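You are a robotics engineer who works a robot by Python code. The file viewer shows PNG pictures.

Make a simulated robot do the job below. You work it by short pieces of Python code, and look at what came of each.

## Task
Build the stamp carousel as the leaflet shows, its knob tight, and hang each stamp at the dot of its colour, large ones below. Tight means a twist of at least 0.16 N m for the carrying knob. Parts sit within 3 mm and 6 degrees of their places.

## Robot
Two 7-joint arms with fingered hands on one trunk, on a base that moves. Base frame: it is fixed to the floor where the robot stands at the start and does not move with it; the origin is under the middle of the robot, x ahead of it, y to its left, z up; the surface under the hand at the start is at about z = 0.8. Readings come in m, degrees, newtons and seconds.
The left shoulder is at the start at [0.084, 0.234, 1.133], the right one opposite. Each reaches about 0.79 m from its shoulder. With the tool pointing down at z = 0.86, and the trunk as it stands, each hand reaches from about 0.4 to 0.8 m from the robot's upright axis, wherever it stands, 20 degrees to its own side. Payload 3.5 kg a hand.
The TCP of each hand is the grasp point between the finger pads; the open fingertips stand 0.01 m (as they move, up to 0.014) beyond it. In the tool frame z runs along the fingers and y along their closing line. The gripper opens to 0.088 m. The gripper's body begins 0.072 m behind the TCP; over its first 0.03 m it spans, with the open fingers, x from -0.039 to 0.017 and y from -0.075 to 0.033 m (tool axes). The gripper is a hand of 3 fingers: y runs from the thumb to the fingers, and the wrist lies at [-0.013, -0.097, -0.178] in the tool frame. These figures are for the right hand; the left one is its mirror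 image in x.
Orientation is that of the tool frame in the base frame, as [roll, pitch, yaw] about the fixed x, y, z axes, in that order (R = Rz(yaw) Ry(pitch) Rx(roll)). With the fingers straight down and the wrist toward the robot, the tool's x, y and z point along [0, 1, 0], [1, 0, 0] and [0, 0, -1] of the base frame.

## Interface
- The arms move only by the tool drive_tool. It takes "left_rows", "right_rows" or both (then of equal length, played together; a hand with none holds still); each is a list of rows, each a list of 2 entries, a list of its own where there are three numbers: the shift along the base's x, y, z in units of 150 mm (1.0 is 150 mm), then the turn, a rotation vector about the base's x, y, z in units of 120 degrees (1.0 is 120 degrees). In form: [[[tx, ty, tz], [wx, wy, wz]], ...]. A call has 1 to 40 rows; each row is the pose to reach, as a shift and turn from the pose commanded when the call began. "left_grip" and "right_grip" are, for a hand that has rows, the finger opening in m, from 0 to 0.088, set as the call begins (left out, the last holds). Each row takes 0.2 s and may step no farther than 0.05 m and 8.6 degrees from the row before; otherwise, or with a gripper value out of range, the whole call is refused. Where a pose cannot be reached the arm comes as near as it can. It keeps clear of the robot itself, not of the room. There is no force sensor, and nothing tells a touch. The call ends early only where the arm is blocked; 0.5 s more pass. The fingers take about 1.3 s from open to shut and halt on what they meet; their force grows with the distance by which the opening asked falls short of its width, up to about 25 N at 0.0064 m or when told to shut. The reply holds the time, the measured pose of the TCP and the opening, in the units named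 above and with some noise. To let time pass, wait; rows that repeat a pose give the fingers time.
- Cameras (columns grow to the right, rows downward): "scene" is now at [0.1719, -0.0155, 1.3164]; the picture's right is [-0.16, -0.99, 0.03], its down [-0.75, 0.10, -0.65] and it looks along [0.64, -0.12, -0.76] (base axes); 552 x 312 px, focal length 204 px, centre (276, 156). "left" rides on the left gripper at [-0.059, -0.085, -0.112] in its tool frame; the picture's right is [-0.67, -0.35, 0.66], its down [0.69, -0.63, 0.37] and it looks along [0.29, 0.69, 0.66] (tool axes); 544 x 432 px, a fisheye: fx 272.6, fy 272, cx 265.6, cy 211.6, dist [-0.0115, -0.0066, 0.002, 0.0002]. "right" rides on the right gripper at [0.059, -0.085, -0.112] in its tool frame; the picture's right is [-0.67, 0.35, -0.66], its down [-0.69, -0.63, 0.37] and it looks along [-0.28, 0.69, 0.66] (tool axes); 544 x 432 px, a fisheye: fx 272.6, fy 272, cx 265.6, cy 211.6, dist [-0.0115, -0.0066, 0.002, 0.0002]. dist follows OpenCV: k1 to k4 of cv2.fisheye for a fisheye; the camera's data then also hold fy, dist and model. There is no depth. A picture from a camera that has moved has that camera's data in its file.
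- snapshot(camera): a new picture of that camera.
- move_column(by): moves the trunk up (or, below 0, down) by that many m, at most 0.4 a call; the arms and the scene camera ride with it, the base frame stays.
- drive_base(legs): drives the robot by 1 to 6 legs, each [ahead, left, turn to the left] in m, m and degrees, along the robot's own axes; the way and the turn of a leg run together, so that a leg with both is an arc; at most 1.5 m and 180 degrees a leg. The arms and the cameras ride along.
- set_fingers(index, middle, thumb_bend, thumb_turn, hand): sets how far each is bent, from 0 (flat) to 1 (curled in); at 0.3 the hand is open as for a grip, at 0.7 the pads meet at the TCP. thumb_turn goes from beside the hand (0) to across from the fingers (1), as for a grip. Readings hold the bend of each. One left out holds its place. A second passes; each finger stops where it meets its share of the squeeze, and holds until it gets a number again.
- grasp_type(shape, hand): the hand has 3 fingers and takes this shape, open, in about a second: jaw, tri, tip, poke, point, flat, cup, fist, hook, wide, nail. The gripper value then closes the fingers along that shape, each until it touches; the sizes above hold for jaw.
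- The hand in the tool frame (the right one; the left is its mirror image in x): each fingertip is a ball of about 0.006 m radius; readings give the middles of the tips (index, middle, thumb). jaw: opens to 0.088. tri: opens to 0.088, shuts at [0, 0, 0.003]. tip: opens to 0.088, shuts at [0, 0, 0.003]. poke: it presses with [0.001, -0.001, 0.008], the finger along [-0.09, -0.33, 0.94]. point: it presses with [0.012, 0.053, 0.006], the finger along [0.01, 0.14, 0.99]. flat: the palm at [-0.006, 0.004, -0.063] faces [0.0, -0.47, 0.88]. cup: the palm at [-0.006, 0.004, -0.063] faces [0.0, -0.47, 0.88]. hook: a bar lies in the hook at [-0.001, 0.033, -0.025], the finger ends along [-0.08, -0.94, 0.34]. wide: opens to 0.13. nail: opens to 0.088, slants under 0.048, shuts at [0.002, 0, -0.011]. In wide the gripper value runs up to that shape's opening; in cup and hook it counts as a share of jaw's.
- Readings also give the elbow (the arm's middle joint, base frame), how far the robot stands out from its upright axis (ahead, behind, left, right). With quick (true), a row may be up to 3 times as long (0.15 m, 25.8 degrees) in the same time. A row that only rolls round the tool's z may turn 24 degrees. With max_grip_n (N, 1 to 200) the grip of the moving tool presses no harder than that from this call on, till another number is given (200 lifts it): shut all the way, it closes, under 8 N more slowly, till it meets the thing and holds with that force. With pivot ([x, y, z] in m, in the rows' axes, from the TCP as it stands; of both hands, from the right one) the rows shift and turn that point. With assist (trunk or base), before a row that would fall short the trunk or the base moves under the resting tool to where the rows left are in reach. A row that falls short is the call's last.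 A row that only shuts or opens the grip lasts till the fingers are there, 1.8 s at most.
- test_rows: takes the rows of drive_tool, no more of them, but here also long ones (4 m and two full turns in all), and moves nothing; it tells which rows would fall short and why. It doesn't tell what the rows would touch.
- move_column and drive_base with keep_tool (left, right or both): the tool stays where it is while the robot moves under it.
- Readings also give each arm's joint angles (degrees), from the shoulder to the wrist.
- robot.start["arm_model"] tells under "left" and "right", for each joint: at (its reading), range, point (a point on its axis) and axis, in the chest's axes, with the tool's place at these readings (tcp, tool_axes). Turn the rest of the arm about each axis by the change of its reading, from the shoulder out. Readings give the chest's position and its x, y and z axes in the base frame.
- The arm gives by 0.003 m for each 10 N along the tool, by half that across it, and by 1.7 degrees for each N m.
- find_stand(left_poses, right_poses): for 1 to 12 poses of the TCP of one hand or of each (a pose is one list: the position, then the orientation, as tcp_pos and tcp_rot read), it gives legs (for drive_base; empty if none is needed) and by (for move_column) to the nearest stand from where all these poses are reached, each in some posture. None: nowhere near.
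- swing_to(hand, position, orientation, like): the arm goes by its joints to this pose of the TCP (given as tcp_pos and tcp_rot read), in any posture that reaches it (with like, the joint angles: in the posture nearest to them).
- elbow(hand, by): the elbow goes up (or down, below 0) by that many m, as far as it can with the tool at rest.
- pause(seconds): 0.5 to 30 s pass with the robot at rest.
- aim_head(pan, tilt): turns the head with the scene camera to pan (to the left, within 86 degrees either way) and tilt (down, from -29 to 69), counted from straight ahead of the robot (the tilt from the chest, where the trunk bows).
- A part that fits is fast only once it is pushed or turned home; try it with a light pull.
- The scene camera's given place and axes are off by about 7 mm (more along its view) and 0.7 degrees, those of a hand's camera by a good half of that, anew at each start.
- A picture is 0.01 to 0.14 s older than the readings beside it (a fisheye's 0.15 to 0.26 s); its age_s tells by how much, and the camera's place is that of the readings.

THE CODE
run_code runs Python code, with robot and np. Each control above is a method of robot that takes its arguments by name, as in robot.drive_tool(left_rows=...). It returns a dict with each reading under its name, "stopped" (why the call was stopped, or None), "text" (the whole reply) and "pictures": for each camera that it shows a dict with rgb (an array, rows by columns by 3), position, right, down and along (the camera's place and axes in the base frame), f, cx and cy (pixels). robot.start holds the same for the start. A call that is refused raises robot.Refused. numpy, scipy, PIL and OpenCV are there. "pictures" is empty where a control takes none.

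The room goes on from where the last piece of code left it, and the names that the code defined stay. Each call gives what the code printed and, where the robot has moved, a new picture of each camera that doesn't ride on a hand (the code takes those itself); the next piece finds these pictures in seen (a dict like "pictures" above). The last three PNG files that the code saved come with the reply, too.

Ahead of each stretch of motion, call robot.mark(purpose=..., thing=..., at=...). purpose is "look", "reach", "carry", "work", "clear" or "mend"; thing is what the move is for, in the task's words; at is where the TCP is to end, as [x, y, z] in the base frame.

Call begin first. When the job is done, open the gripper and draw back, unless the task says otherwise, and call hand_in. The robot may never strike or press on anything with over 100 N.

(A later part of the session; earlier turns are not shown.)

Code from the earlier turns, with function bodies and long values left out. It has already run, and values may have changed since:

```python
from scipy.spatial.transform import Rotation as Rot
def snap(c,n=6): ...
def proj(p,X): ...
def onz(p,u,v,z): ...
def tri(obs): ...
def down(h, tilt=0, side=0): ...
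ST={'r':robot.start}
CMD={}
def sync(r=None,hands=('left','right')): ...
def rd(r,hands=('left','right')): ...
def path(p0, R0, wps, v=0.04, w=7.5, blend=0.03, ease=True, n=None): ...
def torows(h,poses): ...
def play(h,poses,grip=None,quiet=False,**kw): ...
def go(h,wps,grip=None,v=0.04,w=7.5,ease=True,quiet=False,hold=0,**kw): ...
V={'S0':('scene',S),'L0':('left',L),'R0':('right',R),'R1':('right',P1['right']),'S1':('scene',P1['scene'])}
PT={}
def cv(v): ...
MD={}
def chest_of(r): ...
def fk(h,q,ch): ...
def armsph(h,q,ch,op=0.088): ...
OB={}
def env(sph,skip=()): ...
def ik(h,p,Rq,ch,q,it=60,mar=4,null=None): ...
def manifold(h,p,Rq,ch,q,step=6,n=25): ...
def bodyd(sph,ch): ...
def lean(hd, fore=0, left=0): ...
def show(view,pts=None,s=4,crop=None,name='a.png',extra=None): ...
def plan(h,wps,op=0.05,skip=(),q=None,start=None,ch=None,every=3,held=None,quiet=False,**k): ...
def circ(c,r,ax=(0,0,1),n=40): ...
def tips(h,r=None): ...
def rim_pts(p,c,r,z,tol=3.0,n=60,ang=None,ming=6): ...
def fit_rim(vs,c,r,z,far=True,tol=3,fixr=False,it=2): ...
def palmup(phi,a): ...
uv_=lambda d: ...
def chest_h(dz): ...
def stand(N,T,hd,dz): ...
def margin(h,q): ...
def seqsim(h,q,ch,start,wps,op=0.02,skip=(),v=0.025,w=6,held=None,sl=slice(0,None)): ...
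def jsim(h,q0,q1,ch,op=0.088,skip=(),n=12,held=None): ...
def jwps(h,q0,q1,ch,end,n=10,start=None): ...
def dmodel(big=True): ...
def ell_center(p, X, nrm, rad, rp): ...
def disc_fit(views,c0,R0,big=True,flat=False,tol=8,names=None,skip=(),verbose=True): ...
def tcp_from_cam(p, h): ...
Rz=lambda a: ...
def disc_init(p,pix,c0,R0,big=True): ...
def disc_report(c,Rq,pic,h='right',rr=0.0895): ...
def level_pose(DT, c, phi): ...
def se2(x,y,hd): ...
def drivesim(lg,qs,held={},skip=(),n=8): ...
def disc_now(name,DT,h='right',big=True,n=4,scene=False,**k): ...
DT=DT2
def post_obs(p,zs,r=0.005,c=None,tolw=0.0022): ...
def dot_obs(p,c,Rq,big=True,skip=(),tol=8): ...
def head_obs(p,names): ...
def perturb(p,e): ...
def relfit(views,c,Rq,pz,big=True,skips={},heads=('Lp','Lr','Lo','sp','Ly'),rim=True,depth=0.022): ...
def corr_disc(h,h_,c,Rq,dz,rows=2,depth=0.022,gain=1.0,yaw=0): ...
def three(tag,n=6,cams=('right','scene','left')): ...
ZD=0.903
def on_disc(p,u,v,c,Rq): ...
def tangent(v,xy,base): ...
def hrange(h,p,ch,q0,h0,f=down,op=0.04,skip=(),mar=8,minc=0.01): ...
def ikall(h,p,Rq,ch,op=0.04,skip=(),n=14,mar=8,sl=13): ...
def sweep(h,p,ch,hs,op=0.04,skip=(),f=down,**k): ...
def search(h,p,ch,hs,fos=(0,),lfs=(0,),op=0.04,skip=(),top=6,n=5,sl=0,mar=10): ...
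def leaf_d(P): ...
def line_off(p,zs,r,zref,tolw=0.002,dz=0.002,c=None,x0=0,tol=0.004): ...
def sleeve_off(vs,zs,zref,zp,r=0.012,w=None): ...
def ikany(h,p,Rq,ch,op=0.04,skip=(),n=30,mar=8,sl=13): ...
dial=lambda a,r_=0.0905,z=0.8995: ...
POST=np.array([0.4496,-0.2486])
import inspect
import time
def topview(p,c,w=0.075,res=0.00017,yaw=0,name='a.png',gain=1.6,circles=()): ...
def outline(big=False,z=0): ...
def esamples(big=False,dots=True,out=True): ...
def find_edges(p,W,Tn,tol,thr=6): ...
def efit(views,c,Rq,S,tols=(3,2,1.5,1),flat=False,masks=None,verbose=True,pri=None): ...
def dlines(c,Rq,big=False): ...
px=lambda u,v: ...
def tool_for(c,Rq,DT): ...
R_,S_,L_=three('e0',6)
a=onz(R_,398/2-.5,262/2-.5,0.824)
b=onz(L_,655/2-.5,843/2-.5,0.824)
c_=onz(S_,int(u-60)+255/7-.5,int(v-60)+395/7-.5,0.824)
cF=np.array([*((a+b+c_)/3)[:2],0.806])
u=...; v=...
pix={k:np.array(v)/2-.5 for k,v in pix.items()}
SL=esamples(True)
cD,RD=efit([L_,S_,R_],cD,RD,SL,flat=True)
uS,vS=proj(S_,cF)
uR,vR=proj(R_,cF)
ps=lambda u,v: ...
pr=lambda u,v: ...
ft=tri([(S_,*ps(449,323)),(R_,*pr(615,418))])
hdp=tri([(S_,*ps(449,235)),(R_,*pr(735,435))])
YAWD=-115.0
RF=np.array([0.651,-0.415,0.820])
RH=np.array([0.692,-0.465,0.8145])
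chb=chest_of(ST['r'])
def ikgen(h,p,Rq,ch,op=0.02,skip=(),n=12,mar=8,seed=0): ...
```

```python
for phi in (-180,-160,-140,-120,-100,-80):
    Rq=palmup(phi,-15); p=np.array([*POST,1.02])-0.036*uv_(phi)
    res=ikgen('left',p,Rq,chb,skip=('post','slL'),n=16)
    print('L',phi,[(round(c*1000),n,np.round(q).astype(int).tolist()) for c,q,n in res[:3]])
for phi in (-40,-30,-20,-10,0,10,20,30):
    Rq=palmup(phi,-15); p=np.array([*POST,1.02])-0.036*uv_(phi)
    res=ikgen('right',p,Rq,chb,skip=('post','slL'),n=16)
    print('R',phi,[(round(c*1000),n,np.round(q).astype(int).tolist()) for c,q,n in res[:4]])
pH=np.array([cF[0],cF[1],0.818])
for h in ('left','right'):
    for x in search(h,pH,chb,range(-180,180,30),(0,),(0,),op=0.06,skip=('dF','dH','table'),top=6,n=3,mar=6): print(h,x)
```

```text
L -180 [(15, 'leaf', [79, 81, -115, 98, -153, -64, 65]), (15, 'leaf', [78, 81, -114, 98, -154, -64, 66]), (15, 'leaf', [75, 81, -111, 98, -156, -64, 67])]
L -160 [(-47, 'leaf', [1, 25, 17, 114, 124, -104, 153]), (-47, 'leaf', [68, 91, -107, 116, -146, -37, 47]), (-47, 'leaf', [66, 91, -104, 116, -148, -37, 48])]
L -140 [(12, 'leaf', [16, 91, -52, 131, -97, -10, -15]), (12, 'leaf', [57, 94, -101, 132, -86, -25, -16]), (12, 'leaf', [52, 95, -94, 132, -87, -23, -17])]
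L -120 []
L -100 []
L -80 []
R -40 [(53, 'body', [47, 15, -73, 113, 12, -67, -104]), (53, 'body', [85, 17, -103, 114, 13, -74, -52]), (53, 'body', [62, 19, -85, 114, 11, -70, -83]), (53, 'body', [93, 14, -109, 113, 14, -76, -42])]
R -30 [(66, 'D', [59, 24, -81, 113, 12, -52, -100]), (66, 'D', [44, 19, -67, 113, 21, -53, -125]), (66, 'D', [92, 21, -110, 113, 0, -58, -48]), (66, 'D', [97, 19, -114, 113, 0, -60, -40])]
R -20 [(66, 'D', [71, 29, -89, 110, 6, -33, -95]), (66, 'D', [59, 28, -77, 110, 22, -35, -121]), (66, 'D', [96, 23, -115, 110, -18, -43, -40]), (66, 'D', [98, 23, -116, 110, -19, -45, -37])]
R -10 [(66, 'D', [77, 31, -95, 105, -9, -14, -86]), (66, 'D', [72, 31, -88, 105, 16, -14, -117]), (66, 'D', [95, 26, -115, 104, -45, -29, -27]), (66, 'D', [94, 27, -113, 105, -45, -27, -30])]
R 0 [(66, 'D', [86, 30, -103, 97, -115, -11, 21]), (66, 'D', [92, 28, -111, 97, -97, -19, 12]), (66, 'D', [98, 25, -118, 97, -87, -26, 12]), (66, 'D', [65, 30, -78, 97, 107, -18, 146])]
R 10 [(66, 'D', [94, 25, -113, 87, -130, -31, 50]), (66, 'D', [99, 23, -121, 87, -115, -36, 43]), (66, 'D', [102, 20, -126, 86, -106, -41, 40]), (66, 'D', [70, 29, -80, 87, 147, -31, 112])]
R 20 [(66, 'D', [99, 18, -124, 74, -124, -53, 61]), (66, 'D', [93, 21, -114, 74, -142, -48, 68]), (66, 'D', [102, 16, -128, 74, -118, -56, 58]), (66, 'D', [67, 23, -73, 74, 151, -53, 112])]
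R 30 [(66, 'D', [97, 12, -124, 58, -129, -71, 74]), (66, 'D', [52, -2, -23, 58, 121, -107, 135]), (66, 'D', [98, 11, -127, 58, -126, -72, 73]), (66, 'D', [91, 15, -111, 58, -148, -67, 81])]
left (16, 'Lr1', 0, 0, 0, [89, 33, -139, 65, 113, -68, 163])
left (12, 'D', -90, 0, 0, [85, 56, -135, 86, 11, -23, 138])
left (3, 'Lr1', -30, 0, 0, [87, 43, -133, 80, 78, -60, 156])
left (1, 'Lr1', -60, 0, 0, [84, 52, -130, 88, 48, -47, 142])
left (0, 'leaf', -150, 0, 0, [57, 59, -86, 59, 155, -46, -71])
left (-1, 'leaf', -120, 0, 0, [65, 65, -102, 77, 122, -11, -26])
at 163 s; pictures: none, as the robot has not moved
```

```python
t0=time.time()
for dz in (0.11,0.06,0.16):
    ch=stand(0.169,0.2445,-90.1,dz); print('dz',dz)
    for x in search('left',pH,ch,(-165,-150,-135,-120,-105,-90,-75,-15,0,15),(0,),(0,),op=0.056,skip=('dF','dH','table'),top=6,n=3,mar=6): print(x)
print(time.time()-t0)
```

```text
dz 0.11
(17, 'leaf', -105, 0, 0, [86, 56, -139, 83, -33, -14, 165])
(17, 'Lr1', 0, 0, 0, [89, 34, -139, 67, 112, -69, 164])
(12, 'D', -90, 0, 0, [86, 57, -135, 87, 11, -24, 138])
(8, 'Lr1', -15, 0, 0, [69, 48, -98, 76, 80, -90, 161])
(7, 'leaf', -135, 0, 0, [64, 64, -99, 70, 156, -25, -65])
(5, 'Lr1', -75, 0, 0, [82, 58, -126, 89, 34, -38, 131])
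dz 0.06
(15, 'leaf', -135, 0, 0, [77, 73, -108, 83, 156, -21, -62])
(14, 'leaf', -150, 0, 0, [68, 71, -94, 75, 155, -40, -68])
(13, 'leaf', -105, 0, 0, [97, 66, -140, 95, -11, -13, 139])
(10, 'leaf', -90, 0, 0, [97, 65, -138, 99, 19, -27, 129])
(8, 'Lr1', -15, 0, 0, [101, 45, -138, 88, 95, -67, 165])
(5, 'Lr1', -75, 0, 0, [95, 65, -132, 101, 37, -41, 131])
dz 0.16
(26, 'Lr1', 15, 0, 0, [65, 24, -107, 31, 107, -90, 162])
(17, 'Lr1', 0, 0, 0, [63, 33, -98, 49, 88, -88, 160])
(12, 'D', -90, 0, 0, [75, 48, -133, 73, 3, -20, 144])
(8, 'Lr1', -15, 0, 0, [42, 33, -53, 59, 51, -99, 142])
(5, 'Lr1', -75, 0, 0, [70, 50, -121, 75, 32, -34, 128])
(-5, 'leaf', -135, 0, 0, [53, 52, -90, 53, 158, -31, -70])
2.449049949645996
at 163 s; pictures: none, as the robot has not moved
```

```python
qL=np.array(ST['r']['left_joint angles']); pL,RL=CMD['left']
for dz in (0.06,0.02):
    ch=stand(0.169,0.2445,-90.1,dz)
    for hd,fo,lf in ((-135,0,0),(-150,0,0),(-140,0,10),(-140,0,-10),(-140,-10,0),(-140,10,0),(-120,-10,0)):
        Rq=lean(hd,fo,lf)
        q1,ok=ik('left',pL+[0,0,0.03],RL,ch,qL)
        q,w_,f_=plan('left',[(pH+[-0.02,0,0.2],Rq),(pH+[0,0,0.08],Rq),(pH,Rq)],op=0.056,skip=('dF','dH','table'),q=q1,start=(pL+[0,0,0.03],RL),ch=ch,quiet=True)
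        best=ikall('left',pH,Rq,ch,0.056,('dF','dH','table'),n=3,sl=0,mar=5)[0]
        sp=armsph('left',best[1],ch,0.056); e=env(sp,('dF','dH','table'))
        print(dz,hd,fo,lf,'nat',w_,f_,np.round(q).astype(int),'best',sorted((round(float(v.min())*1000),n,int(v.argmin())) for n,v in e.items())[:3],np.round(best[1]).astype(int))
```

```text
0.06 -135 0 0 nat (6, 'leaf', 27) False [ 62  74 -85  83 130 -29 -41] best [(15, 'leaf', 28), (35, 'Lp', 17), (44, 'Lr1', 4)] [  77   73 -108   83  156  -21  -62]
0.06 -150 0 0 nat (7, 'leaf', 26) False [ 61  70 -82  75 145 -44 -60] best [(15, 'leaf', 27), (42, 'Lp', 17), (43, 'Lr1', 5)] [ 68  71 -94  75 155 -40 -68]
0.06 -140 0 10 nat (5, 'leaf', 26) False [ 61  69 -82  70 152 -49 -51] best [(7, 'leaf', 26), (41, 'Lr1', 7), (49, 'Lp', 17)] [ 62  69 -84  70 154 -48 -52]
0.06 -140 0 -10 nat (0, 'leaf', 28) False [ 64  76 -89  90 112 -20 -36] best [(7, 'leaf', 28), (24, 'Lp', 17), (48, 'Lr1', 1)] [  79   74 -112   89  141  -10  -62]
0.06 -140 -10 0 nat (11, 'leaf', 27) False [ 68  70 -89  80 125 -41 -31] best [(32, 'leaf', 28), (47, 'Lr1', 1), (49, 'Lp', 17)] [  87   66 -121   79  153  -28  -53]
Traceback (most recent call last):
  File "code124", line 8, in <module>
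    best=ikall('left',pH,Rq,ch,0.056,('dF','dH','table'),n=3,sl=0,mar=5)[0]
         ~~~~~~~~~~~~~~~~~~~~~~~~~~~~~~~~~~~~~~~~~~~~~~~~~~~~~~~~~~~~~~~^^^
IndexError: list index out of range
at 163 s; pictures: none, as the robot has not moved
```

```python
def interarm(qL,qR,ch,opL=0.04,opR=0.02):
    A=armsph('left',qL,ch,opL); B=armsph('right',qR,ch,opR)
    D=np.linalg.norm(A[:,None,:3]-B[None,:,:3],axis=2)-A[:,None,3]-B[None,:,3]; i,j=np.unravel_index(D.argmin(),D.shape)
    return round(D.min()*1000),int(i),int(j)
ch6=stand(0.169,0.2445,-90.1,0.06); qR=np.array(ST['r']['right_joint angles']); pR,RR=CMD['right']
KS=np.array([0.30,-0.35,0.817])
q1,ok=ik('right',pR-[0,0,0.05],RR,ch6,qR)
qK,w_,f_=plan('right',[(KS+[0,0,0.1],down(-30)),(KS,down(-30))],op=0.03,skip=('table',),q=q1,start=(pR-[0,0,0.05],RR),ch=ch6,quiet=True); print('collar',w_,f_,np.round(qK))
qH=ikall('left',pH,down(-135),ch6,0.056,('dF','dH','table'),n=3,sl=0,mar=8)[0][1]; print(np.round(qH))
for Pc in ([0.52,-0.42,1.05],[0.50,-0.38,1.12],[0.42,-0.40,1.10],[0.40,-0.42,1.05],[0.55,-0.38,1.10]):
    Pc=np.array(Pc)
    for phi in (-30,-45,-60):
        RLh=down(phi-90); 
        a=seqsim('left',qH,ch6,(pH,down(-135)),[(pH+[0,0,0.12],down(-135)),(Pc+[0,0,0.014],RLh)],op=0.04,skip=('dF','dH','table'))
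        RRh=down(phi,90); pr_=Pc-0.036*uv_(phi)
        b=seqsim('right',qK,ch6,(KS,down(-30)),[(KS+[0,0,0.1],down(-30)),(pr_-0.06*uv_(phi),RRh),(pr_,RRh)],op=0.04,skip=('table',))
        print(Pc,phi,'L',a and (np.round(a[0]).astype(int).tolist(),a[1:]),'R',b and (np.round(b[0]).astype(int).tolist(),b[1:]), a and b and interarm(a[0],b[0],ch6))
```

```text
collar (28, 'sp', 6) False [ 61.  26. -65.  82.  71. -56.  21.]
[  77.   73. -108.   83.  156.  -21.  -62.]
[ 0.52 -0.42  1.05] -30 L ([132, 67, -141, 94, 145, -27, -7], (6, (25, 'leaf', 28), 6, 243)) R ([61, -5, -49, 45, 17, 51, -3], (18, (18, 'slL', 17), 11, 82)) (20, 0, 1)
[ 0.52 -0.42  1.05] -45 L ([120, 72, -125, 88, 153, -41, -24], (9, (25, 'leaf', 28), 5, 253)) R ([45, -22, -21, 53, -16, 40, -5], (1, (-21, 'slL', 17), 11, -29)) (20, 0, 1)
[ 0.52 -0.42  1.05] -60 L ([112, 71, -114, 80, 162, -55, -39], (2, (25, 'leaf', 28), 5, 254)) R ([48, -22, -35, 50, 25, 49, -50], (1, (-18, 'slL', 15), 83, -77)) (20, 0, 1)
[ 0.5  -0.38  1.12] -30 L ([147, 71, -145, 102, 142, -35, 5], (2, (26, 'leaf', 28), 7, 241)) R ([50, -2, -40, 76, 14, 25, 3], (21, (26, 'post', 17), 8, 67)) (20, 0, 1)
[ 0.5  -0.38  1.12] -45 L ([135, 77, -129, 97, 150, -47, -12], (9, (26, 'leaf', 28), 5, 253)) R ([35, -22, -25, 80, -24, 18, 12], (1, (0, 'post', 17), 10, -43)) (20, 0, 1)
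[ 0.5  -0.38  1.12] -60 L ([126, 77, -118, 90, 160, -59, -28], (4, (26, 'leaf', 28), 5, 260)) R ([44, -14, -45, 78, -99, -40, 122], (9, (-1, 'post', 15), 19, -21)) (20, 0, 1)
[ 0.42 -0.4   1.1 ] -30 L ([145, 54, -146, 100, 147, -24, 7], (1, (25, 'leaf', 28), 6, 209)) R ([50, 15, -46, 82, 28, 32, -2], (36, (29, 'sp', 3), 8, 118)) (20, 0, 1)
[ 0.42 -0.4   1.1 ] -45 L ([135, 63, -130, 95, 150, -36, -9], (9, (25, 'leaf', 28), 5, 225)) R ([33, -7, -27, 88, -13, 17, 14], (16, (29, 'sp', 3), 8, 2)) (20, 0, 1)
[ 0.42 -0.4   1.1 ] -60 L ([125, 65, -118, 89, 158, -49, -24], (6, (25, 'leaf', 28), 5, 233)) R ([24, -22, -24, 88, -11, 17, -12], (1, (24, 'slL', 17), 25, -94)) (20, 0, 1)
[ 0.4  -0.42  1.05] -30 L ([139, 47, -146, 96, 149, -16, 4], (1, (25, 'leaf', 28), 7, 198)) R ([54, 18, -56, 72, 30, 48, -5], (40, (29, 'sp', 3), 9, 133)) (20, 0, 1)
[ 0.4  -0.42  1.05] -45 L ([128, 56, -131, 92, 150, -29, -12], (9, (25, 'leaf', 28), 5, 213)) R ([34, -2, -29, 79, -6, 29, 5], (21, (29, 'sp', 3), 8, 24)) (20, 0, 1)
[ 0.4  -0.42  1.05] -60 L ([118, 59, -117, 85, 157, -43, -28], (7, (25, 'leaf', 28), 5, 222)) R ([24, -22, -17, 81, -29, 29, 0], (1, (29, 'sp', 3), 13, -91)) (20, 0, 1)
[ 0.55 -0.38  1.1 ] -30 L ([142, 79, -142, 100, 140, -38, -1], (5, (25, 'leaf', 28), 6, 259)) R ([54, -11, -39, 61, 7, 33, 2], (12, (-24, 'post', 17), 9, 47)) (20, 0, 1)
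[ 0.55 -0.38  1.1 ] -45 L ([130, 82, -127, 95, 151, -50, -19], (9, (25, 'leaf', 28), 5, 270)) R ([44, -22, -31, 65, 10, 28, -22], (1, (-14, 'post', 15), 23, -55)) (20, 0, 1)
[ 0.55 -0.38  1.1 ] -60 L ([121, 81, -116, 88, 162, -62, -34], (2, (25, 'leaf', 28), 5, 273)) R ([52, -20, -47, 61, -100, -51, 134], (3, (-37, 'post', 15), 18, -11)) (20, 0, 1)
at 163 s; pictures: none, as the robot has not moved
```

```python
for Pc in (np.array([0.42,-0.40,1.07]),):
  for phi in (-15,-25):
    RRh=down(phi,90); pr_=Pc-0.036*uv_(phi)
    b=seqsim('right',qK,ch6,(KS,down(-30)),[(KS+[0,0,0.1],down(-30)),(pr_-0.06*uv_(phi),RRh),(pr_,RRh)],op=0.04,skip=('table',)); print(phi,np.round(b[0]),b[1:])
    for sg in (1,-1):
        for phe in (-35,-20,0,20):
            wps=[]
            for t in (0.25,0.5,0.75,1):
                ph=phi+(phe-phi)*t; wps.append((Pc+[0,0.03*t,0.04*t]-0.036*uv_(ph),down(ph,90)*Rot.from_euler('z',sg*180*t,degrees=True)))
            Re=palmup(phe,-5); wps+=[(np.array([*POST,1.11])-0.036*uv_(phe),Re)]
            c_=seqsim('right',b[0],ch6,(pr_,RRh),wps,op=0.01,skip=('table',))
            d_=c_ and seqsim('right',c_[0],ch6,wps[-1],[(np.array([*POST,1.013])-0.036*uv_(phe),Re)],op=0.01,skip=('post','slL'))
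            print('  ',sg,phe,c_ and (np.round(c_[0]).astype(int).tolist(),c_[1:]),d_ and (np.round(d_[0]).astype(int).tolist(),d_[1:]))
```

```text
-15 [ 45.  -7. -10.  63. 150. -62. -92.] (14, (29, 'sp', 3), 17, 47)
   1 -35 ([34, -22, -36, 123, 142, 121, -42], (1, (49, 'post', 4), 9, -22)) ([15, -18, -42, 120, 152, 96, -39], (2, (69, 'D', 6), 6, -81))
   1 -20 ([36, -22, -24, 121, 157, 125, -60], (1, (52, 'post', 0), 17, -11)) None
   1 0 ([117, 40, -104, 111, 154, -6, 134], (1, (52, 'post', 0), 19, 32)) ([105, 34, -107, 108, 147, 2, 126], (12, (69, 'D', 7), 3, 142))
   1 20 ([93, 35, -76, 92, 149, -50, 138], (1, (52, 'post', 0), 13, 41)) ([83, 31, -79, 88, 143, -46, 130], (17, (69, 'D', 7), 3, 176))
   -1 -35 ([59, 6, -48, 125, 58, -108, -109], (14, (49, 'post', 4), 4, 42)) ([48, 11, -59, 121, 40, -88, -118], (20, (69, 'D', 6), 5, 45))
   -1 -20 ([52, 5, -36, 122, 70, -102, -137], (12, (52, 'post', 0), 5, 56)) ([38, 6, -43, 118, 57, -85, -153], (19, (69, 'D', 6), 5, 52))
   -1 0 None None
   -1 20 None None
-25 [ 59.  20. -62.  75.  37.  49.  -6.] (40, (29, 'sp', 3), 11, 145)
   1 -35 ([34, -22, -36, 123, 142, 121, -42], (1, (49, 'post', 4), 14, -22)) ([15, -18, -42, 120, 152, 96, -39], (2, (69, 'D', 6), 6, -81))
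   1 -20 ([36, -22, -24, 121, 157, 125, -60], (1, (52, 'post', 0), 17, -11)) None
   1 0 ([117, 40, -104, 111, 154, -6, 134], (1, (52, 'post', 0), 27, 89)) ([105, 34, -107, 108, 147, 2, 126], (12, (69, 'D', 7), 3, 142))
   1 20 ([93, 35, -75, 92, 149, -51, 138], (1, (52, 'post', 0), 18, 121)) ([83, 31, -79, 88, 143, -47, 130], (17, (69, 'D', 7), 3, 176))
   -1 -35 ([157, 15, -125, 125, 14, -43, -4], (13, (49, 'post', 4), 5, 5)) ([142, 3, -128, 121, 16, -59, -1], (17, (69, 'D', 7), 5, 10))
   -1 -20 ([145, 25, -126, 123, -15, -32, -9], (21, (52, 'post', 0), 7, 78)) ([132, 15, -130, 119, -12, -46, -10], (17, (69, 'D', 7), 4, 80))
   -1 0 ([114, 41, -101, 111, -53, 8, -27], (33, (52, 'post', 0), 8, 142)) ([106, 34, -108, 108, -56, -3, -28], (33, (69, 'D', 7), 3, 142))
   -1 20 None None
at 163 s; pictures: none, as the robot has not moved
```

```python
def seq2(h,q,ch,start,wps,op=0.02,skip=(),v=0.03,w=7,held=None):
    ps=path(*start,wps,v=v,w=w,ease=False); mm=999;cl=(999,);jm=0;bd=9;j6=999
    for p,Rq in ps:
        q2,ok=ik(h,p,Rq,ch,q,mar=1,it=25)
        if not ok: return None
        jm=max(jm,np.abs(q2-q).max()); q=q2; mm=min(mm,margin(h,q)); j6=min(j6,-q[5]); sp=armsph(h,q,ch,op)
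        bd=min(bd,bodyd(sp,ch))
        if held is not None: sp=np.vstack([sp,np.c_[p+held[:,:3]@Rq.as_matrix().T,held[:,3]]])
        e=env(sp,skip); cl=min(cl,min((round(float(v_.min())*1000),n,int(v_.argmin())) for n,v_ in e.items()))
    return dict(q=q,J=np.round(q).astype(int).tolist(),mar=round(mm),cl=cl,jump=round(jm),body=round(bd*1000),j6=round(j6))
def hposes(Pc,psi,tau,rho,off=0):
    RRh=down(psi,tau)*Rot.from_euler('y',rho,degrees=True)
    f=RRh.apply([0,0,1]); n=-RRh.apply([0,1,0]); yl=RRh.apply([-1,0,0])
    RLh=Rot.from_matrix(np.array([np.cross(yl,n),yl,n]).T)*Rot.from_euler('z',off,degrees=True)
    return (Pc-0.014*n,RLh),(Pc-0.036*f,RRh)
aL=seq2('left',qH,ch6,(pH,down(-135)),[(pH+[-0.02,0,0.16],down(-135))],op=0.04,skip=('dF','dH','table')); print(aL)
aR=seq2('right',qK,ch6,(KS,down(-30)),[(KS+[0,0,0.15],down(-30))],skip=('table',))
out=[];t0=time.time()
for Pc in ([0.40,-0.42,1.13],[0.33,-0.38,1.15],[0.45,-0.45,1.10]):
  Pc=np.array(Pc)
  for psi in (-15,5,25):
    for tau in (0,25):
      for rho in (0,-30,30):
        (pl,Rl),(pr_,Rr)=hposes(Pc,psi,tau,rho)
        b=seq2('right',aR['q'],ch6,(KS+[0,0,0.15],down(-30)),[(pr_-Rr.apply([0,0,0.05]),Rr),(pr_,Rr)],op=0.04,v=0.05,w=10)
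        if not b: continue
        a=seq2('left',aL['q'],ch6,(pH+[-0.02,0,0.16],down(-135)),[(pl+[0.03,0,0.02],Rl),(pl,Rl)],op=0.04,v=0.05,w=10)
        if not a: continue
        out.append((min(a['mar'],b['mar'],a['j6']-15,b['j6']-15,a['cl'][0]-10,b['cl'][0]-10,a['body']-30,b['body']-30),Pc.tolist(),psi,tau,rho,a,b,interarm(a['q'],b['q'],ch6)))
out.sort(key=lambda x:-x[0]); print(len(out),time.time()-t0)
for o in out[:10]: print(o[:5],{k:v for k,v in o[5].items() if k!='q'},{k:v for k,v in o[6].items() if k!='q'},o[7])
```

```text
{'q': array([ 110.863 ,   82.5859, -126.6054,   97.3586,  148.7211,  -30.8626,  -37.7232]), 'J': [111, 83, -127, 97, 149, -31, -38], 'mar': 10, 'cl': (26, 'leaf', 28), 'jump': 6, 'body': 275, 'j6': 22}
26 3.4524128437042236
(1, [0.4, -0.42, 1.13], -15, 25, 0) {'J': [75, 70, -62, 85, 160, -46, 24], 'mar': 1, 'cl': (70, 'leaf', 24), 'jump': 15, 'body': 270, 'j6': 38} {'J': [88, 22, -41, 68, 108, -66, -2], 'mar': 45, 'cl': (122, 'D', 0), 'jump': 6, 'body': 162, 'j6': 66} (20, 0, 1)
(1, [0.4, -0.42, 1.13], 5, 25, -30) {'J': [58, 71, -48, 99, 160, -20, -14], 'mar': 1, 'cl': (26, 'leaf', 24), 'jump': 19, 'body': 269, 'j6': 20} {'J': [82, 26, -43, 84, 92, -55, -17], 'mar': 46, 'cl': (123, 'D', 0), 'jump': 12, 'body': 173, 'j6': 55} (20, 0, 1)
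(1, [0.33, -0.38, 1.15], -15, 25, 0) {'J': [90, 73, -80, 100, 160, -27, 23], 'mar': 1, 'cl': (102, 'post', 2), 'jump': 12, 'body': 242, 'j6': 27} {'J': [83, 36, -40, 88, 111, -68, 7], 'mar': 47, 'cl': (126, 'D', 0), 'jump': 5, 'body': 184, 'j6': 68} (20, 0, 1)
(1, [0.33, -0.38, 1.15], -15, 25, 30) {'J': [119, 70, -110, 99, 160, -33, 60], 'mar': 1, 'cl': (101, 'post', 2), 'jump': 12, 'body': 230, 'j6': 33} {'J': [88, 25, -38, 52, 149, -91, -3], 'mar': 10, 'cl': (128, 'D', 0), 'jump': 14, 'body': 161, 'j6': 71} (20, 0, 1)
(1, [0.45, -0.45, 1.1], -15, 25, 0) {'J': [67, 64, -51, 70, 160, -60, 21], 'mar': 1, 'cl': (32, 'leaf', 24), 'jump': 17, 'body': 266, 'j6': 39} {'J': [92, 10, -40, 47, 108, -63, -16], 'mar': 33, 'cl': (116, 'D', 0), 'jump': 11, 'body': 137, 'j6': 63} (20, 0, 1)
(-2, [0.33, -0.38, 1.15], -15, 25, -30) {'J': [63, 60, -44, 92, 159, -41, -5], 'mar': 1, 'cl': (8, 'leaf', 24), 'jump': 20, 'body': 254, 'j6': 37} {'J': [84, 40, -48, 111, 68, -67, 32], 'mar': 29, 'cl': (122, 'D', 0), 'jump': 7, 'body': 146, 'j6': 67} (20, 0, 1)
(-9, [0.4, -0.42, 1.13], 5, 25, 0) {'J': [100, 81, -98, 106, 160, -6, 19], 'mar': 1, 'cl': (108, 'leaf', 17), 'jump': 9, 'body': 247, 'j6': 6} {'J': [96, 13, -36, 38, 134, -87, -31], 'mar': 26, 'cl': (122, 'D', 0), 'jump': 18, 'body': 138, 'j6': 71} (20, 0, 1)
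(-16, [0.33, -0.38, 1.15], 5, 25, -30) {'J': [72, 74, -64, 113, 160, 1, -18], 'mar': 1, 'cl': (68, 'leaf', 27), 'jump': 15, 'body': 217, 'j6': -1} {'J': [78, 39, -40, 102, 96, -59, -9], 'mar': 37, 'cl': (123, 'D', 0), 'jump': 8, 'body': 174, 'j6': 59} (20, 0, 1)
(-21, [0.45, -0.45, 1.1], 5, 25, -30) {'J': [51, 65, -38, 85, 160, -35, -15], 'mar': 1, 'cl': (-11, 'leaf', 24), 'jump': 21, 'body': 278, 'j6': 35} {'J': [85, 15, -44, 68, 92, -50, -28], 'mar': 38, 'cl': (117, 'D', 0), 'jump': 14, 'body': 150, 'j6': 50} (20, 0, 1)
(-22, [0.45, -0.45, 1.1], 25, 25, -30) {'J': [54, 76, -51, 105, 160, 7, -27], 'mar': 1, 'cl': (25, 'leaf', 28), 'jump': 15, 'body': 265, 'j6': -7} {'J': [89, 8, -32, 42, 123, -73, -63], 'mar': 31, 'cl': (110, 'D', 0), 'jump': 14, 'body': 136, 'j6': 64} (20, 0, 1)
at 163 s; pictures: none, as the robot has not moved
```

```python
def go2(wl,wr,gl=None,gr=None,v=0.04,w=7.5,**kw):
    n=max(len(path(*CMD['left'],wl,v=v,w=w)),len(path(*CMD['right'],wr,v=v,w=w)))
    P={'left':path(*CMD['left'],wl,v=v,w=w,n=n),'right':path(*CMD['right'],wr,v=v,w=w,n=n)}
    for i in range(0,n,40):
        a={h+'_rows':torows(h,P[h][i:i+40]) for h in P}
        if gl is not None: a['left_grip']=float(gl)
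        if gr is not None: a['right_grip']=float(gr)
        r=robot.drive_tool(**a,**kw); ST['r']=r
        for h in P: CMD[h]=P[h][i:i+40][-1]
        if r.get('stopped'): print(r['text']); sync(r); return r
    rd(r); return r
wl=[(np.array([0.575,-0.367,1.05]),down(-135))]; wr=[(KS+[-0.01,0,0.11],down(-30))]
print(plan('left',wl,op=0.088,quiet=True)[1:],plan('right',wr,op=0.02,quiet=True)[1:])
robot.mark(purpose='mend',thing='small disc',at=[float(x) for x in pH])
r=robot.grasp_type(shape='jaw',hand='left'); ST['r']=r
r=go2(wl,wr,gl=0.058)
r=robot.move_column(by=-0.05); ST['r']=r; sync(r); rd(r)
CMD['left']=(CMD['left'][0],down(-135)); CMD['right']=(CMD['right'][0],down(-30))
q0=np.array(r['left_joint angles']); chn=chest_of(r)
for qq in sorted(manifold('left',*CMD['left'],chn,q0,step=8,n=8),key=lambda q:-q[2]):
    q,w_,f_=plan('left',[(pH+[0,0,0.08],down(-135)),(pH,down(-135))],op=0.058,skip=('dF','dH','table'),q=qq,quiet=True); print('elbz %.3f'%fk('left',qq,chn)[2][3][2],np.round(qq).astype(int),w_,f_,np.round(q).astype(int))
R_,S_,L_=three('m0',5); show(L_,{'h':pH},2,None,'a.png'); show(R_,{'K':KS-[0,0,0.015]},2,None,'b.png')
```

```text
((49, 'post', 2), np.False_) ((80, 'sp', 0), np.False_)
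left t 166.5 [0.5736, -0.3682, 1.0498] [-180.0, -0.1, -44.9] open 0.0583 J [81.4, 83.5, -86.5, 95.0, 128.8, -47.0, -15.2] elb [0.7481, -0.0465, 1.3001]
right t 166.5 [0.2914, -0.348, 0.9265] [179.9, 0.0, 60.1] open 0.0176 J [63.3, 27.9, -63.2, 84.6, 78.5, -61.5, 22.0] elb [-0.0469, -0.1594, 1.1223]
left t 167.7 [0.5746, -0.3657, 1.0009] [-180.0, 0.0, -44.8] open 0.0583 J [58.9, 83.3, -51.9, 98.7, 119.5, -60.6, -3.7] elb [0.7644, -0.0411, 1.1925]
right t 167.7 [0.2923, -0.3486, 0.8774] [179.9, 0.0, 60.2] open 0.0176 J [64.9, 29.8, -62.0, 89.6, 77.0, -64.2, 26.3] elb [-0.0529, -0.1739, 1.0605]
elbz 1.075 [ 39  61 -11  97 109 -94   9] (-63, 'leaf', 26) False [ 26  45  -9  81  93 -79 -19]
elbz 1.091 [ 40  64 -16  97 110 -89   7] (-61, 'leaf', 24) False [ 27  49 -15  81  95 -74 -19]
elbz 1.107 [ 41  68 -20  97 111 -84   6] (-61, 'leaf', 24) False [ 28  53 -20  81  97 -69 -20]
elbz 1.123 [ 43  71 -25  97 112 -79   4] (-61, 'leaf', 24) False [ 30  56 -25  81  99 -64 -20]
elbz 1.138 [ 46  74 -30  97 114 -75   3] (-61, 'leaf', 24) False [ 32  59 -31  81 102 -60 -21]
elbz 1.153 [ 49  77 -35  97 115 -71   1] (-61, 'leaf', 24) False [ 34  62 -37  81 104 -56 -22]
elbz 1.167 [ 52  79 -41  98 117 -67  -1] (-56, 'leaf', 24) False [ 37  65 -43  82 107 -52 -24]
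elbz 1.179 [ 55  81 -46  98 118 -64  -2] (-42, 'leaf', 24) False [ 40  67 -48  82 109 -48 -25]
elbz 1.194 [ 59  83 -52  99 120 -61  -4] (-30, 'leaf', 24) False [ 43  68 -54  82 112 -45 -27]
elbz 1.202 [ 63  84 -58  98 121 -58  -5] (-21, 'leaf', 26) False [ 46  70 -60  82 115 -42 -28]
elbz 1.213 [ 67  85 -64  98 122 -55  -7] (-13, 'leaf', 26) False [ 49  71 -65  82 118 -39 -30]
elbz 1.222 [ 72  86 -70  98 124 -53  -9] (-6, 'leaf', 26) False [ 53  72 -71  82 121 -36 -33]
elbz 1.232 [ 76  86 -75  99 125 -51 -10] (-2, 'leaf', 27) False [ 56  72 -76  82 124 -34 -35]
elbz 1.240 [ 80  87 -81  99 126 -49 -12] (1, 'leaf', 27) False [ 59  73 -80  82 127 -31 -38]
elbz 1.249 [ 85  87 -87  99 128 -47 -14] (4, 'leaf', 27) False [ 62  73 -85  82 130 -30 -40]
elbz 1.257 [ 89  87 -93  99 130 -45 -16] (7, 'leaf', 27) False [ 64  73 -89  82 134 -28 -43]
elbz 1.265 [ 94  87 -99  99 132 -43 -18] (10, 'leaf', 27) False [ 67  73 -93  82 137 -26 -46]
at 168 s; pictures: scene, a.png, b.png
```

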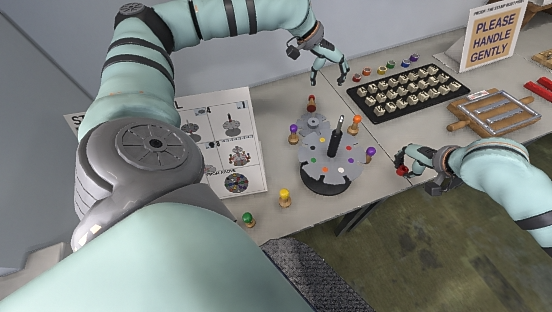

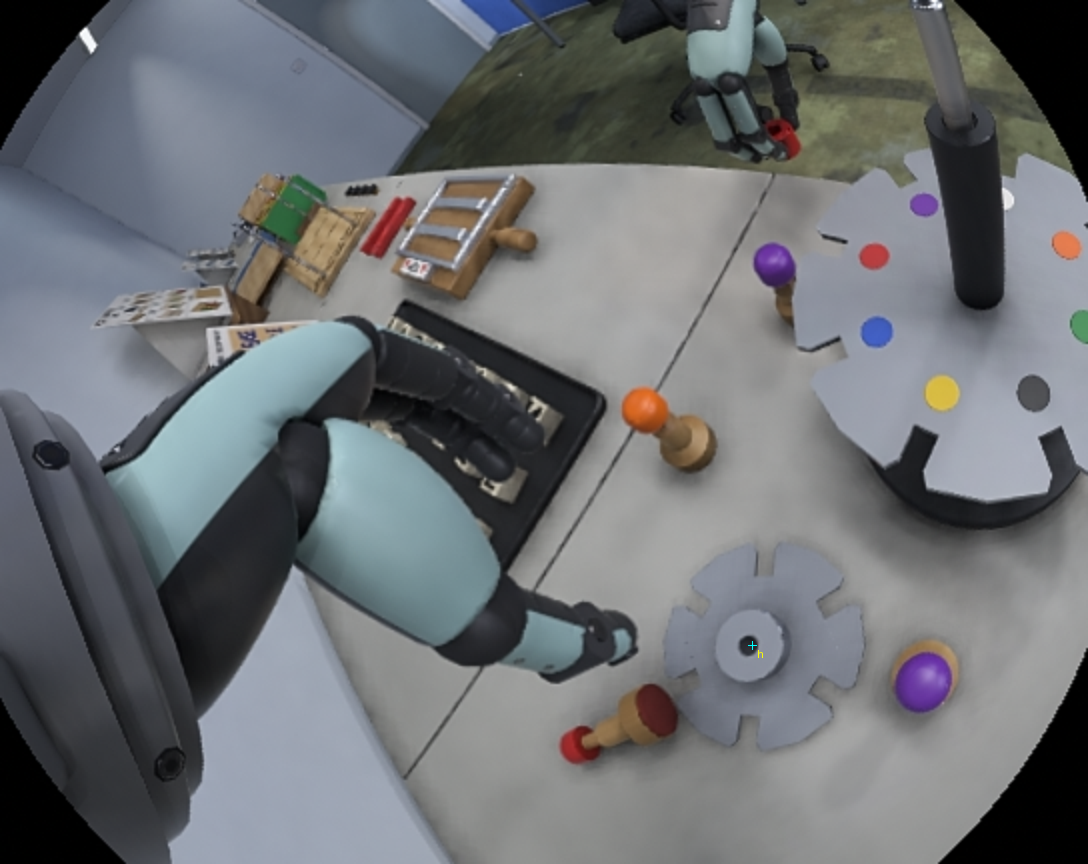

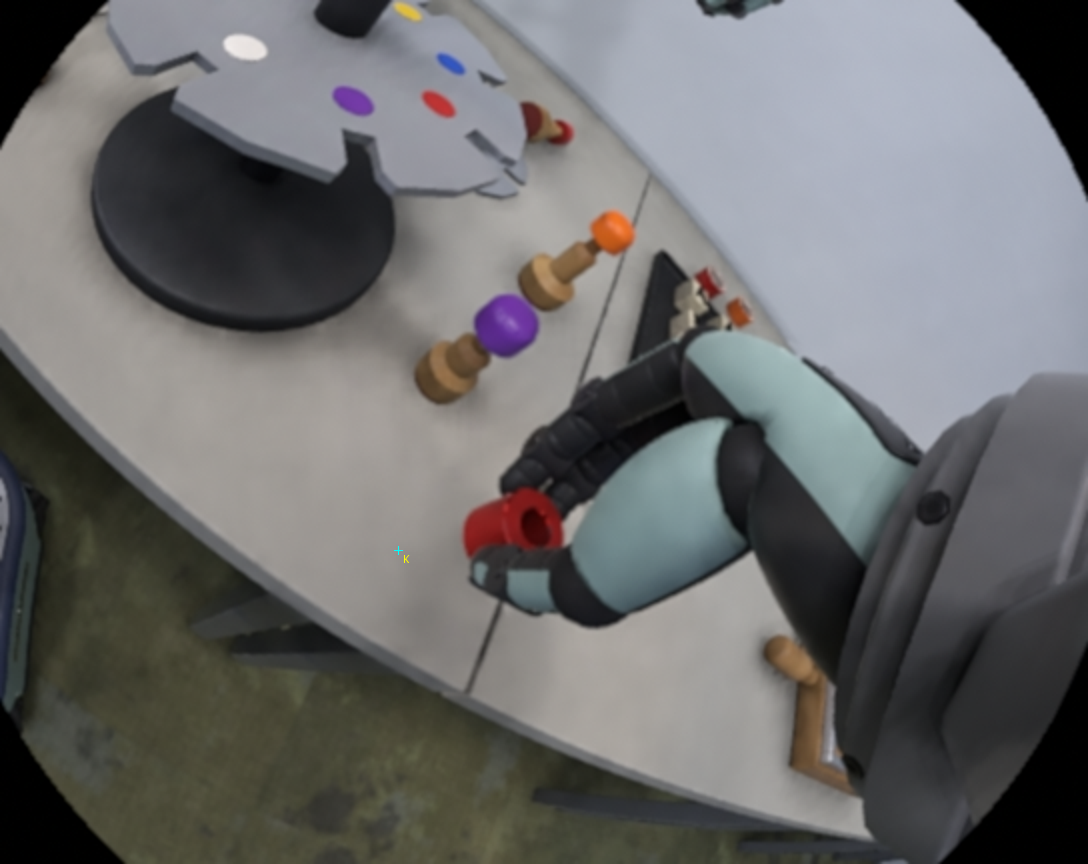

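```python
robot.mark(purpose='mend',thing='red collar',at=[float(x) for x in KS])
KS=np.array([0.303,-0.345,0.8175])
r=go('right',[(KS+[0,0,0.012],down(-30),0.025),(KS,down(-30),0.006)],hold=1)
V['Rk0']=('right',snap('right',5)); R_=cv('Rk0'); tp=tips('right'); cK=(tp[:2].mean(0)*0.52+tp[2]*0.48); 
pts={'top':circ(np.array([*cK[:2],0.8215]),0.012,np.array([0,0,1.]),33),'bot':circ(np.array([*cK[:2],0.802]),0.012,np.array([0,0,1.]),33)}
u,v=proj(R_,cK); show(R_,pts,7,(int(u-60),int(v-60),int(u+60),int(v+60)),'c.png'); print(cK)
L_=cv('Lm0')
cF2,RF2=None,None
def fit_inv(views,c0,y0):
    S=[s for s in esamples(False,dots=False)]+[(0.019*uv_(a)+[0,0,0.018],uv_(a+90),'h') for a in range(0,360,15)]+[(0.0054*uv_(a)+[0,0,0.018],uv_(a+90),'h') for a in range(0,360,30)]
    return efit(views,c0,Rz(y0),S,flat=True,tols=(4,3,2,1.5,1))
s1=onz(L_,765/2-.5,575/2-.5,0.806)-cF; y0=np.degrees(np.arctan2(s1[1],s1[0])); print(y0)
cF2,RF2=fit_inv([L_],cF,y0); fit_inv([L_,cv('Sm0')],cF2,y0)
for qq in sorted(manifold('left',*CMD['left'],chn,q0,step=8,n=16),key=lambda q:-q[2])[-7::2]:
  for hd,fo in ((-135,0),(-135,-6),(-150,-6),(-120,-6)):
    q,w_,f_=plan('left',[(pH+[0,0,0.08],lean(hd,fo)),(pH,lean(hd,fo))],op=0.058,skip=('dF','dH','table'),q=qq,quiet=True); print('elbz %.3f'%fk('left',qq,chn)[2][3][2],hd,fo,w_,f_,np.round(q).astype(int))
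```

```text
right t 169.1 [0.3031, -0.3466, 0.8169] [-180.0, -0.1, 60.2] open 0.0172 J [60.2, 24.8, -64.2, 82.1, 70.7, -57.5, 21.2] elb [-0.0347, -0.161, 1.0299]
  err mm [ 0.1 -1.6 -0.6] deg 0.22
[ 0.302  -0.3466  0.8142]
-173.6739019112567
efit [ 0.6023 -0.367   0.8066] normal [0. 0.] yaw -174.1 n 199 inl 144 med 0.31
efit [ 0.6023 -0.3675  0.8063] normal [0. 0.] yaw -173.4 n 374 inl 260 med 0.29
elbz 1.281 -135 0 (13, 'leaf', 28) False [  71   73 -100   82  144  -24  -52]
elbz 1.281 -135 -6 (17, 'leaf', 28) False [  78   70 -107   81  138  -27  -41]
elbz 1.281 -150 -6 (18, 'leaf', 27) False [  74   68 -101   75  149  -40  -59]
elbz 1.281 -120 -6 (15, 'leaf', 28) False [  87   69 -121   87  118  -13  -10]
elbz 1.297 -135 0 (14, 'leaf', 28) False [  75   72 -105   82  151  -22  -58]
elbz 1.297 -135 -6 (20, 'leaf', 28) False [  81   69 -113   81  146  -24  -47]
elbz 1.297 -150 -6 (23, 'leaf', 27) False [  78   68 -107   75  155  -38  -64]
elbz 1.297 -120 -6 (20, 'leaf', 28) False [  90   67 -128   87  131  -10  -21]
elbz 1.312 -135 0 (15, 'leaf', 28) False [  78   72 -110   82  159  -21  -64]
elbz 1.312 -135 -6 (22, 'leaf', 28) False [  85   68 -119   81  154  -23  -53]
elbz 1.312 -150 -6 (26, 'leaf', 27) False [  81   67 -113   75  162  -37  -68]
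elbz 1.312 -120 -6 (22, 'leaf', 28) False [  93   66 -132   87  143   -8  -32]
elbz 1.326 -135 0 (16, 'leaf', 28) False [  79   71 -113   82  163  -21  -67]
elbz 1.326 -135 -6 (25, 'leaf', 28) False [  88   67 -124   81  162  -21  -60]
elbz 1.326 -150 -6 (27, 'leaf', 27) False [  82   67 -114   75  163  -37  -69]
elbz 1.326 -120 -6 (24, 'leaf', 28) False [  94   65 -134   87  156   -7  -44]
at 169 s; pictures: scene, c.png
```

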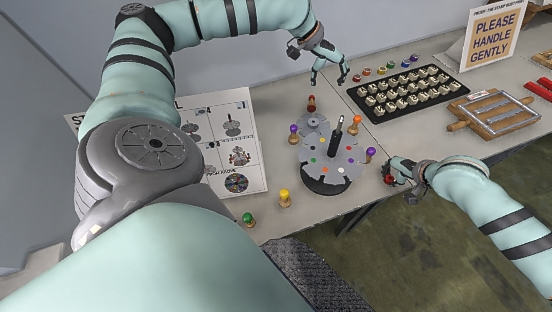

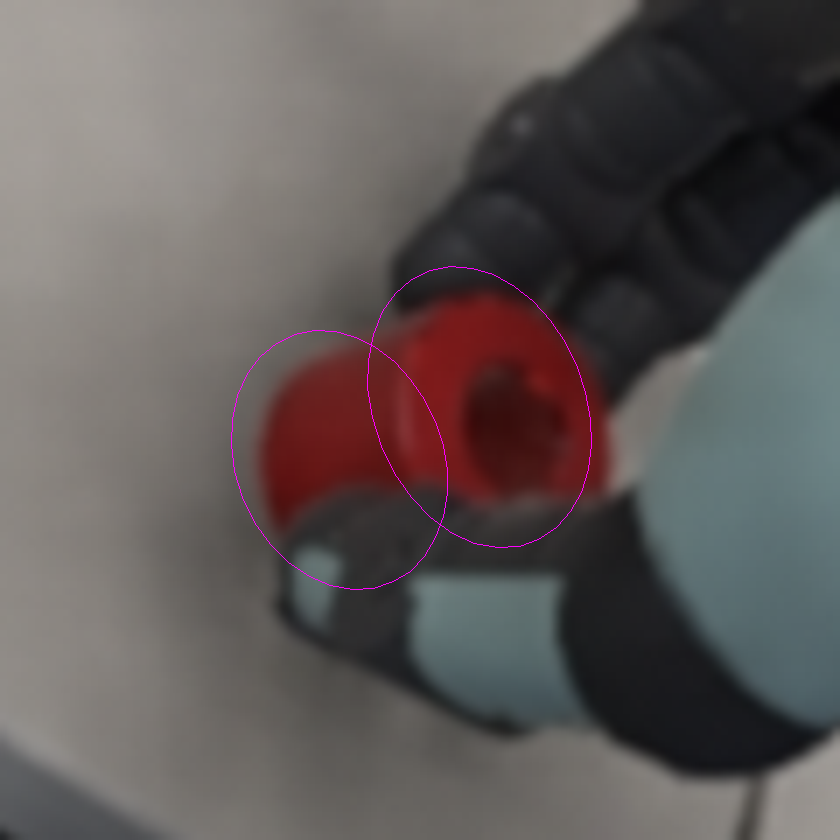

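```python
p,Rq=CMD['right']
r=play('right',[(p-[0,0,0.0018],Rq)],quiet=True)
r=play('right',[CMD['right']],grip=0.04,quiet=True)
V['Rk1']=('right',snap('right',5)); R_=cv('Rk1')
u,v=proj(R_,cK); show(R_,pts,7,(int(u-60),int(v-60),int(u+60),int(v+60)),'c.png')
r=go('right',[(p+[0,0,0.03],Rq,0.02),(p+[-0.015,0,0.15],Rq)])
robot.mark(purpose='mend',thing='small disc',at=[float(x) for x in pH])
r=robot.elbow(hand='left',by=0.11); ST['r']=r; rd(r,('left',))
for hd,fo in ((-135,0),(-145,0),(-145,-5),(-150,-6)):
    q,w_,f_=plan('left',[(pH+[0,0,0.08],lean(hd,fo)),(pH,lean(hd,fo))],op=0.058,skip=('dF','dH','table'),quiet=True); print(hd,fo,w_,f_,np.round(q).astype(int))
```

```text
right t 172.7 [0.2887, -0.3462, 0.9674] [-180.0, -0.1, 60.2] open 0.039 J [73.2, 34.8, -58.8, 96.6, 87.5, -73.2, 33.6] elb [-0.0666, -0.1906, 1.1112]
  err mm [ 0.7 -1.2 -0.1] deg 0.22
left t 174.4 [0.5744, -0.3687, 0.9993] [-180.0, 0.1, -44.9] open 0.0583 J [109.2, 84.8, -119.8, 98.7, 141.5, -35.7, -27.5] elb [0.7361, -0.054, 1.2968]
-135 0 (13, 'leaf', 28) False [  74   73 -105   82  151  -23  -57]
-145 0 (17, 'leaf', 27) False [  73   71 -102   77  159  -34  -68]
-145 -5 (22, 'leaf', 27) False [  77   69 -107   77  153  -34  -60]
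-150 -6 (22, 'leaf', 27) False [  77   68 -107   75  155  -39  -63]
at 174 s; pictures: scene, c.png
```

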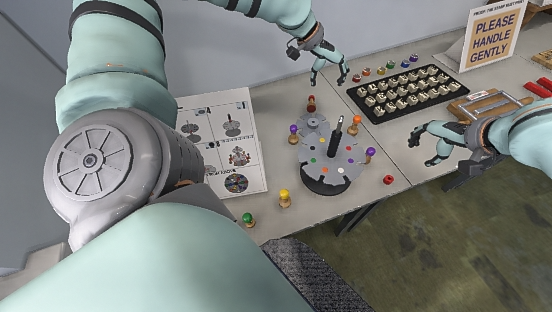

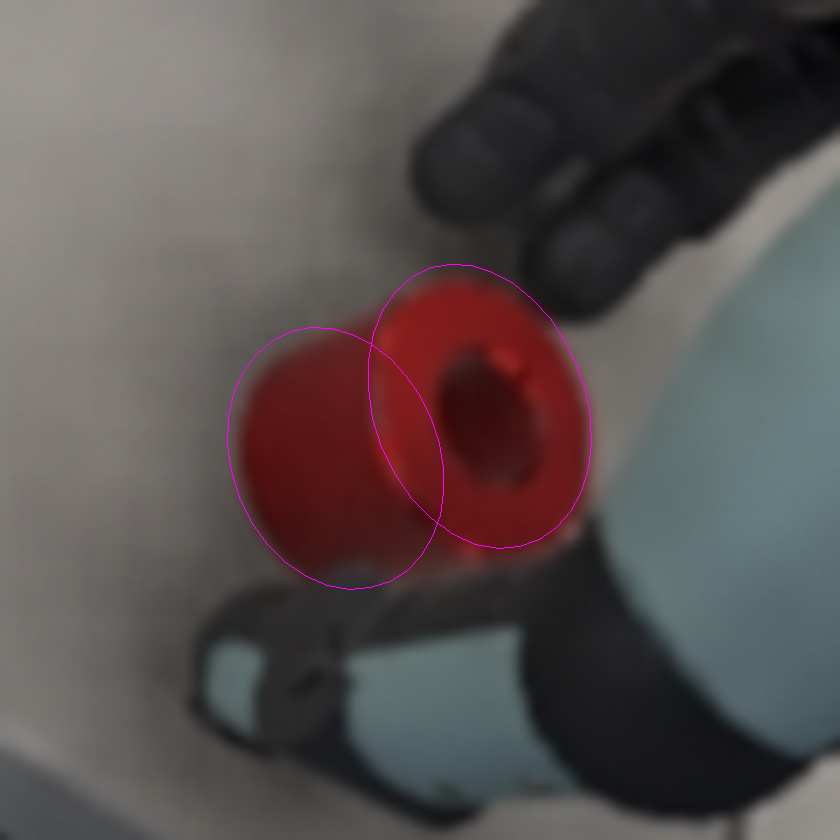

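```python
cK=np.array([0.3025,-0.348,0.802]); OB['red']=(cK[:2],0.012,0.8,0.822)
RLg=lean(-145,-4); pH=np.array([cF2[0],cF2[1],0.8185])-RLg.apply([0.001,-0.0005,0])*[1,1,0]
r=go('left',[(pH+[0,0,0.10],RLg),(pH+[0,0,0.04],RLg,0.025)])
q,w_,f_=plan('left',[(pH,RLg)],op=0.058,skip=('dF','dH','table'),every=1)
R_,S_,L_=three('m1',5)
c1,R1=fit_inv([L_],cF2,-174)
tp=tips('left'); pts=dlines(c1,R1); pts={k:v for k,v in pts.items() if k[0]=='o'}; pts.update(i=tp[0],m=tp[1],t=tp[2],hub=circ(c1+[0,0,0.018],0.019,np.array([0,0,1.]),33))
show(L_,pts,2,None,'a.png')
LC=np.array([0.651,-0.165,1.067]); show(S_,{'c':LC},3,(100,0,400,250),'b.png'); show(R_,{'c':LC},2,None,'c.png')
```

```text
left t 176.3 [0.6008, -0.3682, 0.8575] [-175.9, 0.2, -55.0] open 0.0583 J [74.3, 74.1, -96.5, 81.6, 143.1, -39.4, -49.0] elb [0.7362, -0.0907, 1.1942]
  err mm [-0.5 -1.7 -1. ] deg 0.22
0 [ 0.601 -0.367  0.845]  [ 73  72 -96  80 143 -39 -51] elbz 1.18 [(26, 'leaf', 28), (49, 'Lr1', 2)] arm (26, 'leaf', 28) body 281
1 [ 0.601 -0.367  0.832]  [ 71  71 -96  78 144 -38 -52] elbz 1.18 [(21, 'leaf', 28), (49, 'Lr1', 2)] arm (21, 'leaf', 28) body 279
2 [ 0.601 -0.367  0.818]  [ 69  69 -95  76 144 -37 -54] elbz 1.17 [(14, 'leaf', 27), (43, 'Lp', 17)] arm (14, 'leaf', 27) body 277
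efit [ 0.6028 -0.3686  0.8087] normal [-0. -0.] yaw -172.7 n 173 inl 107 med 0.34
at 176 s; pictures: scene, a.png, b.png, c.png
```

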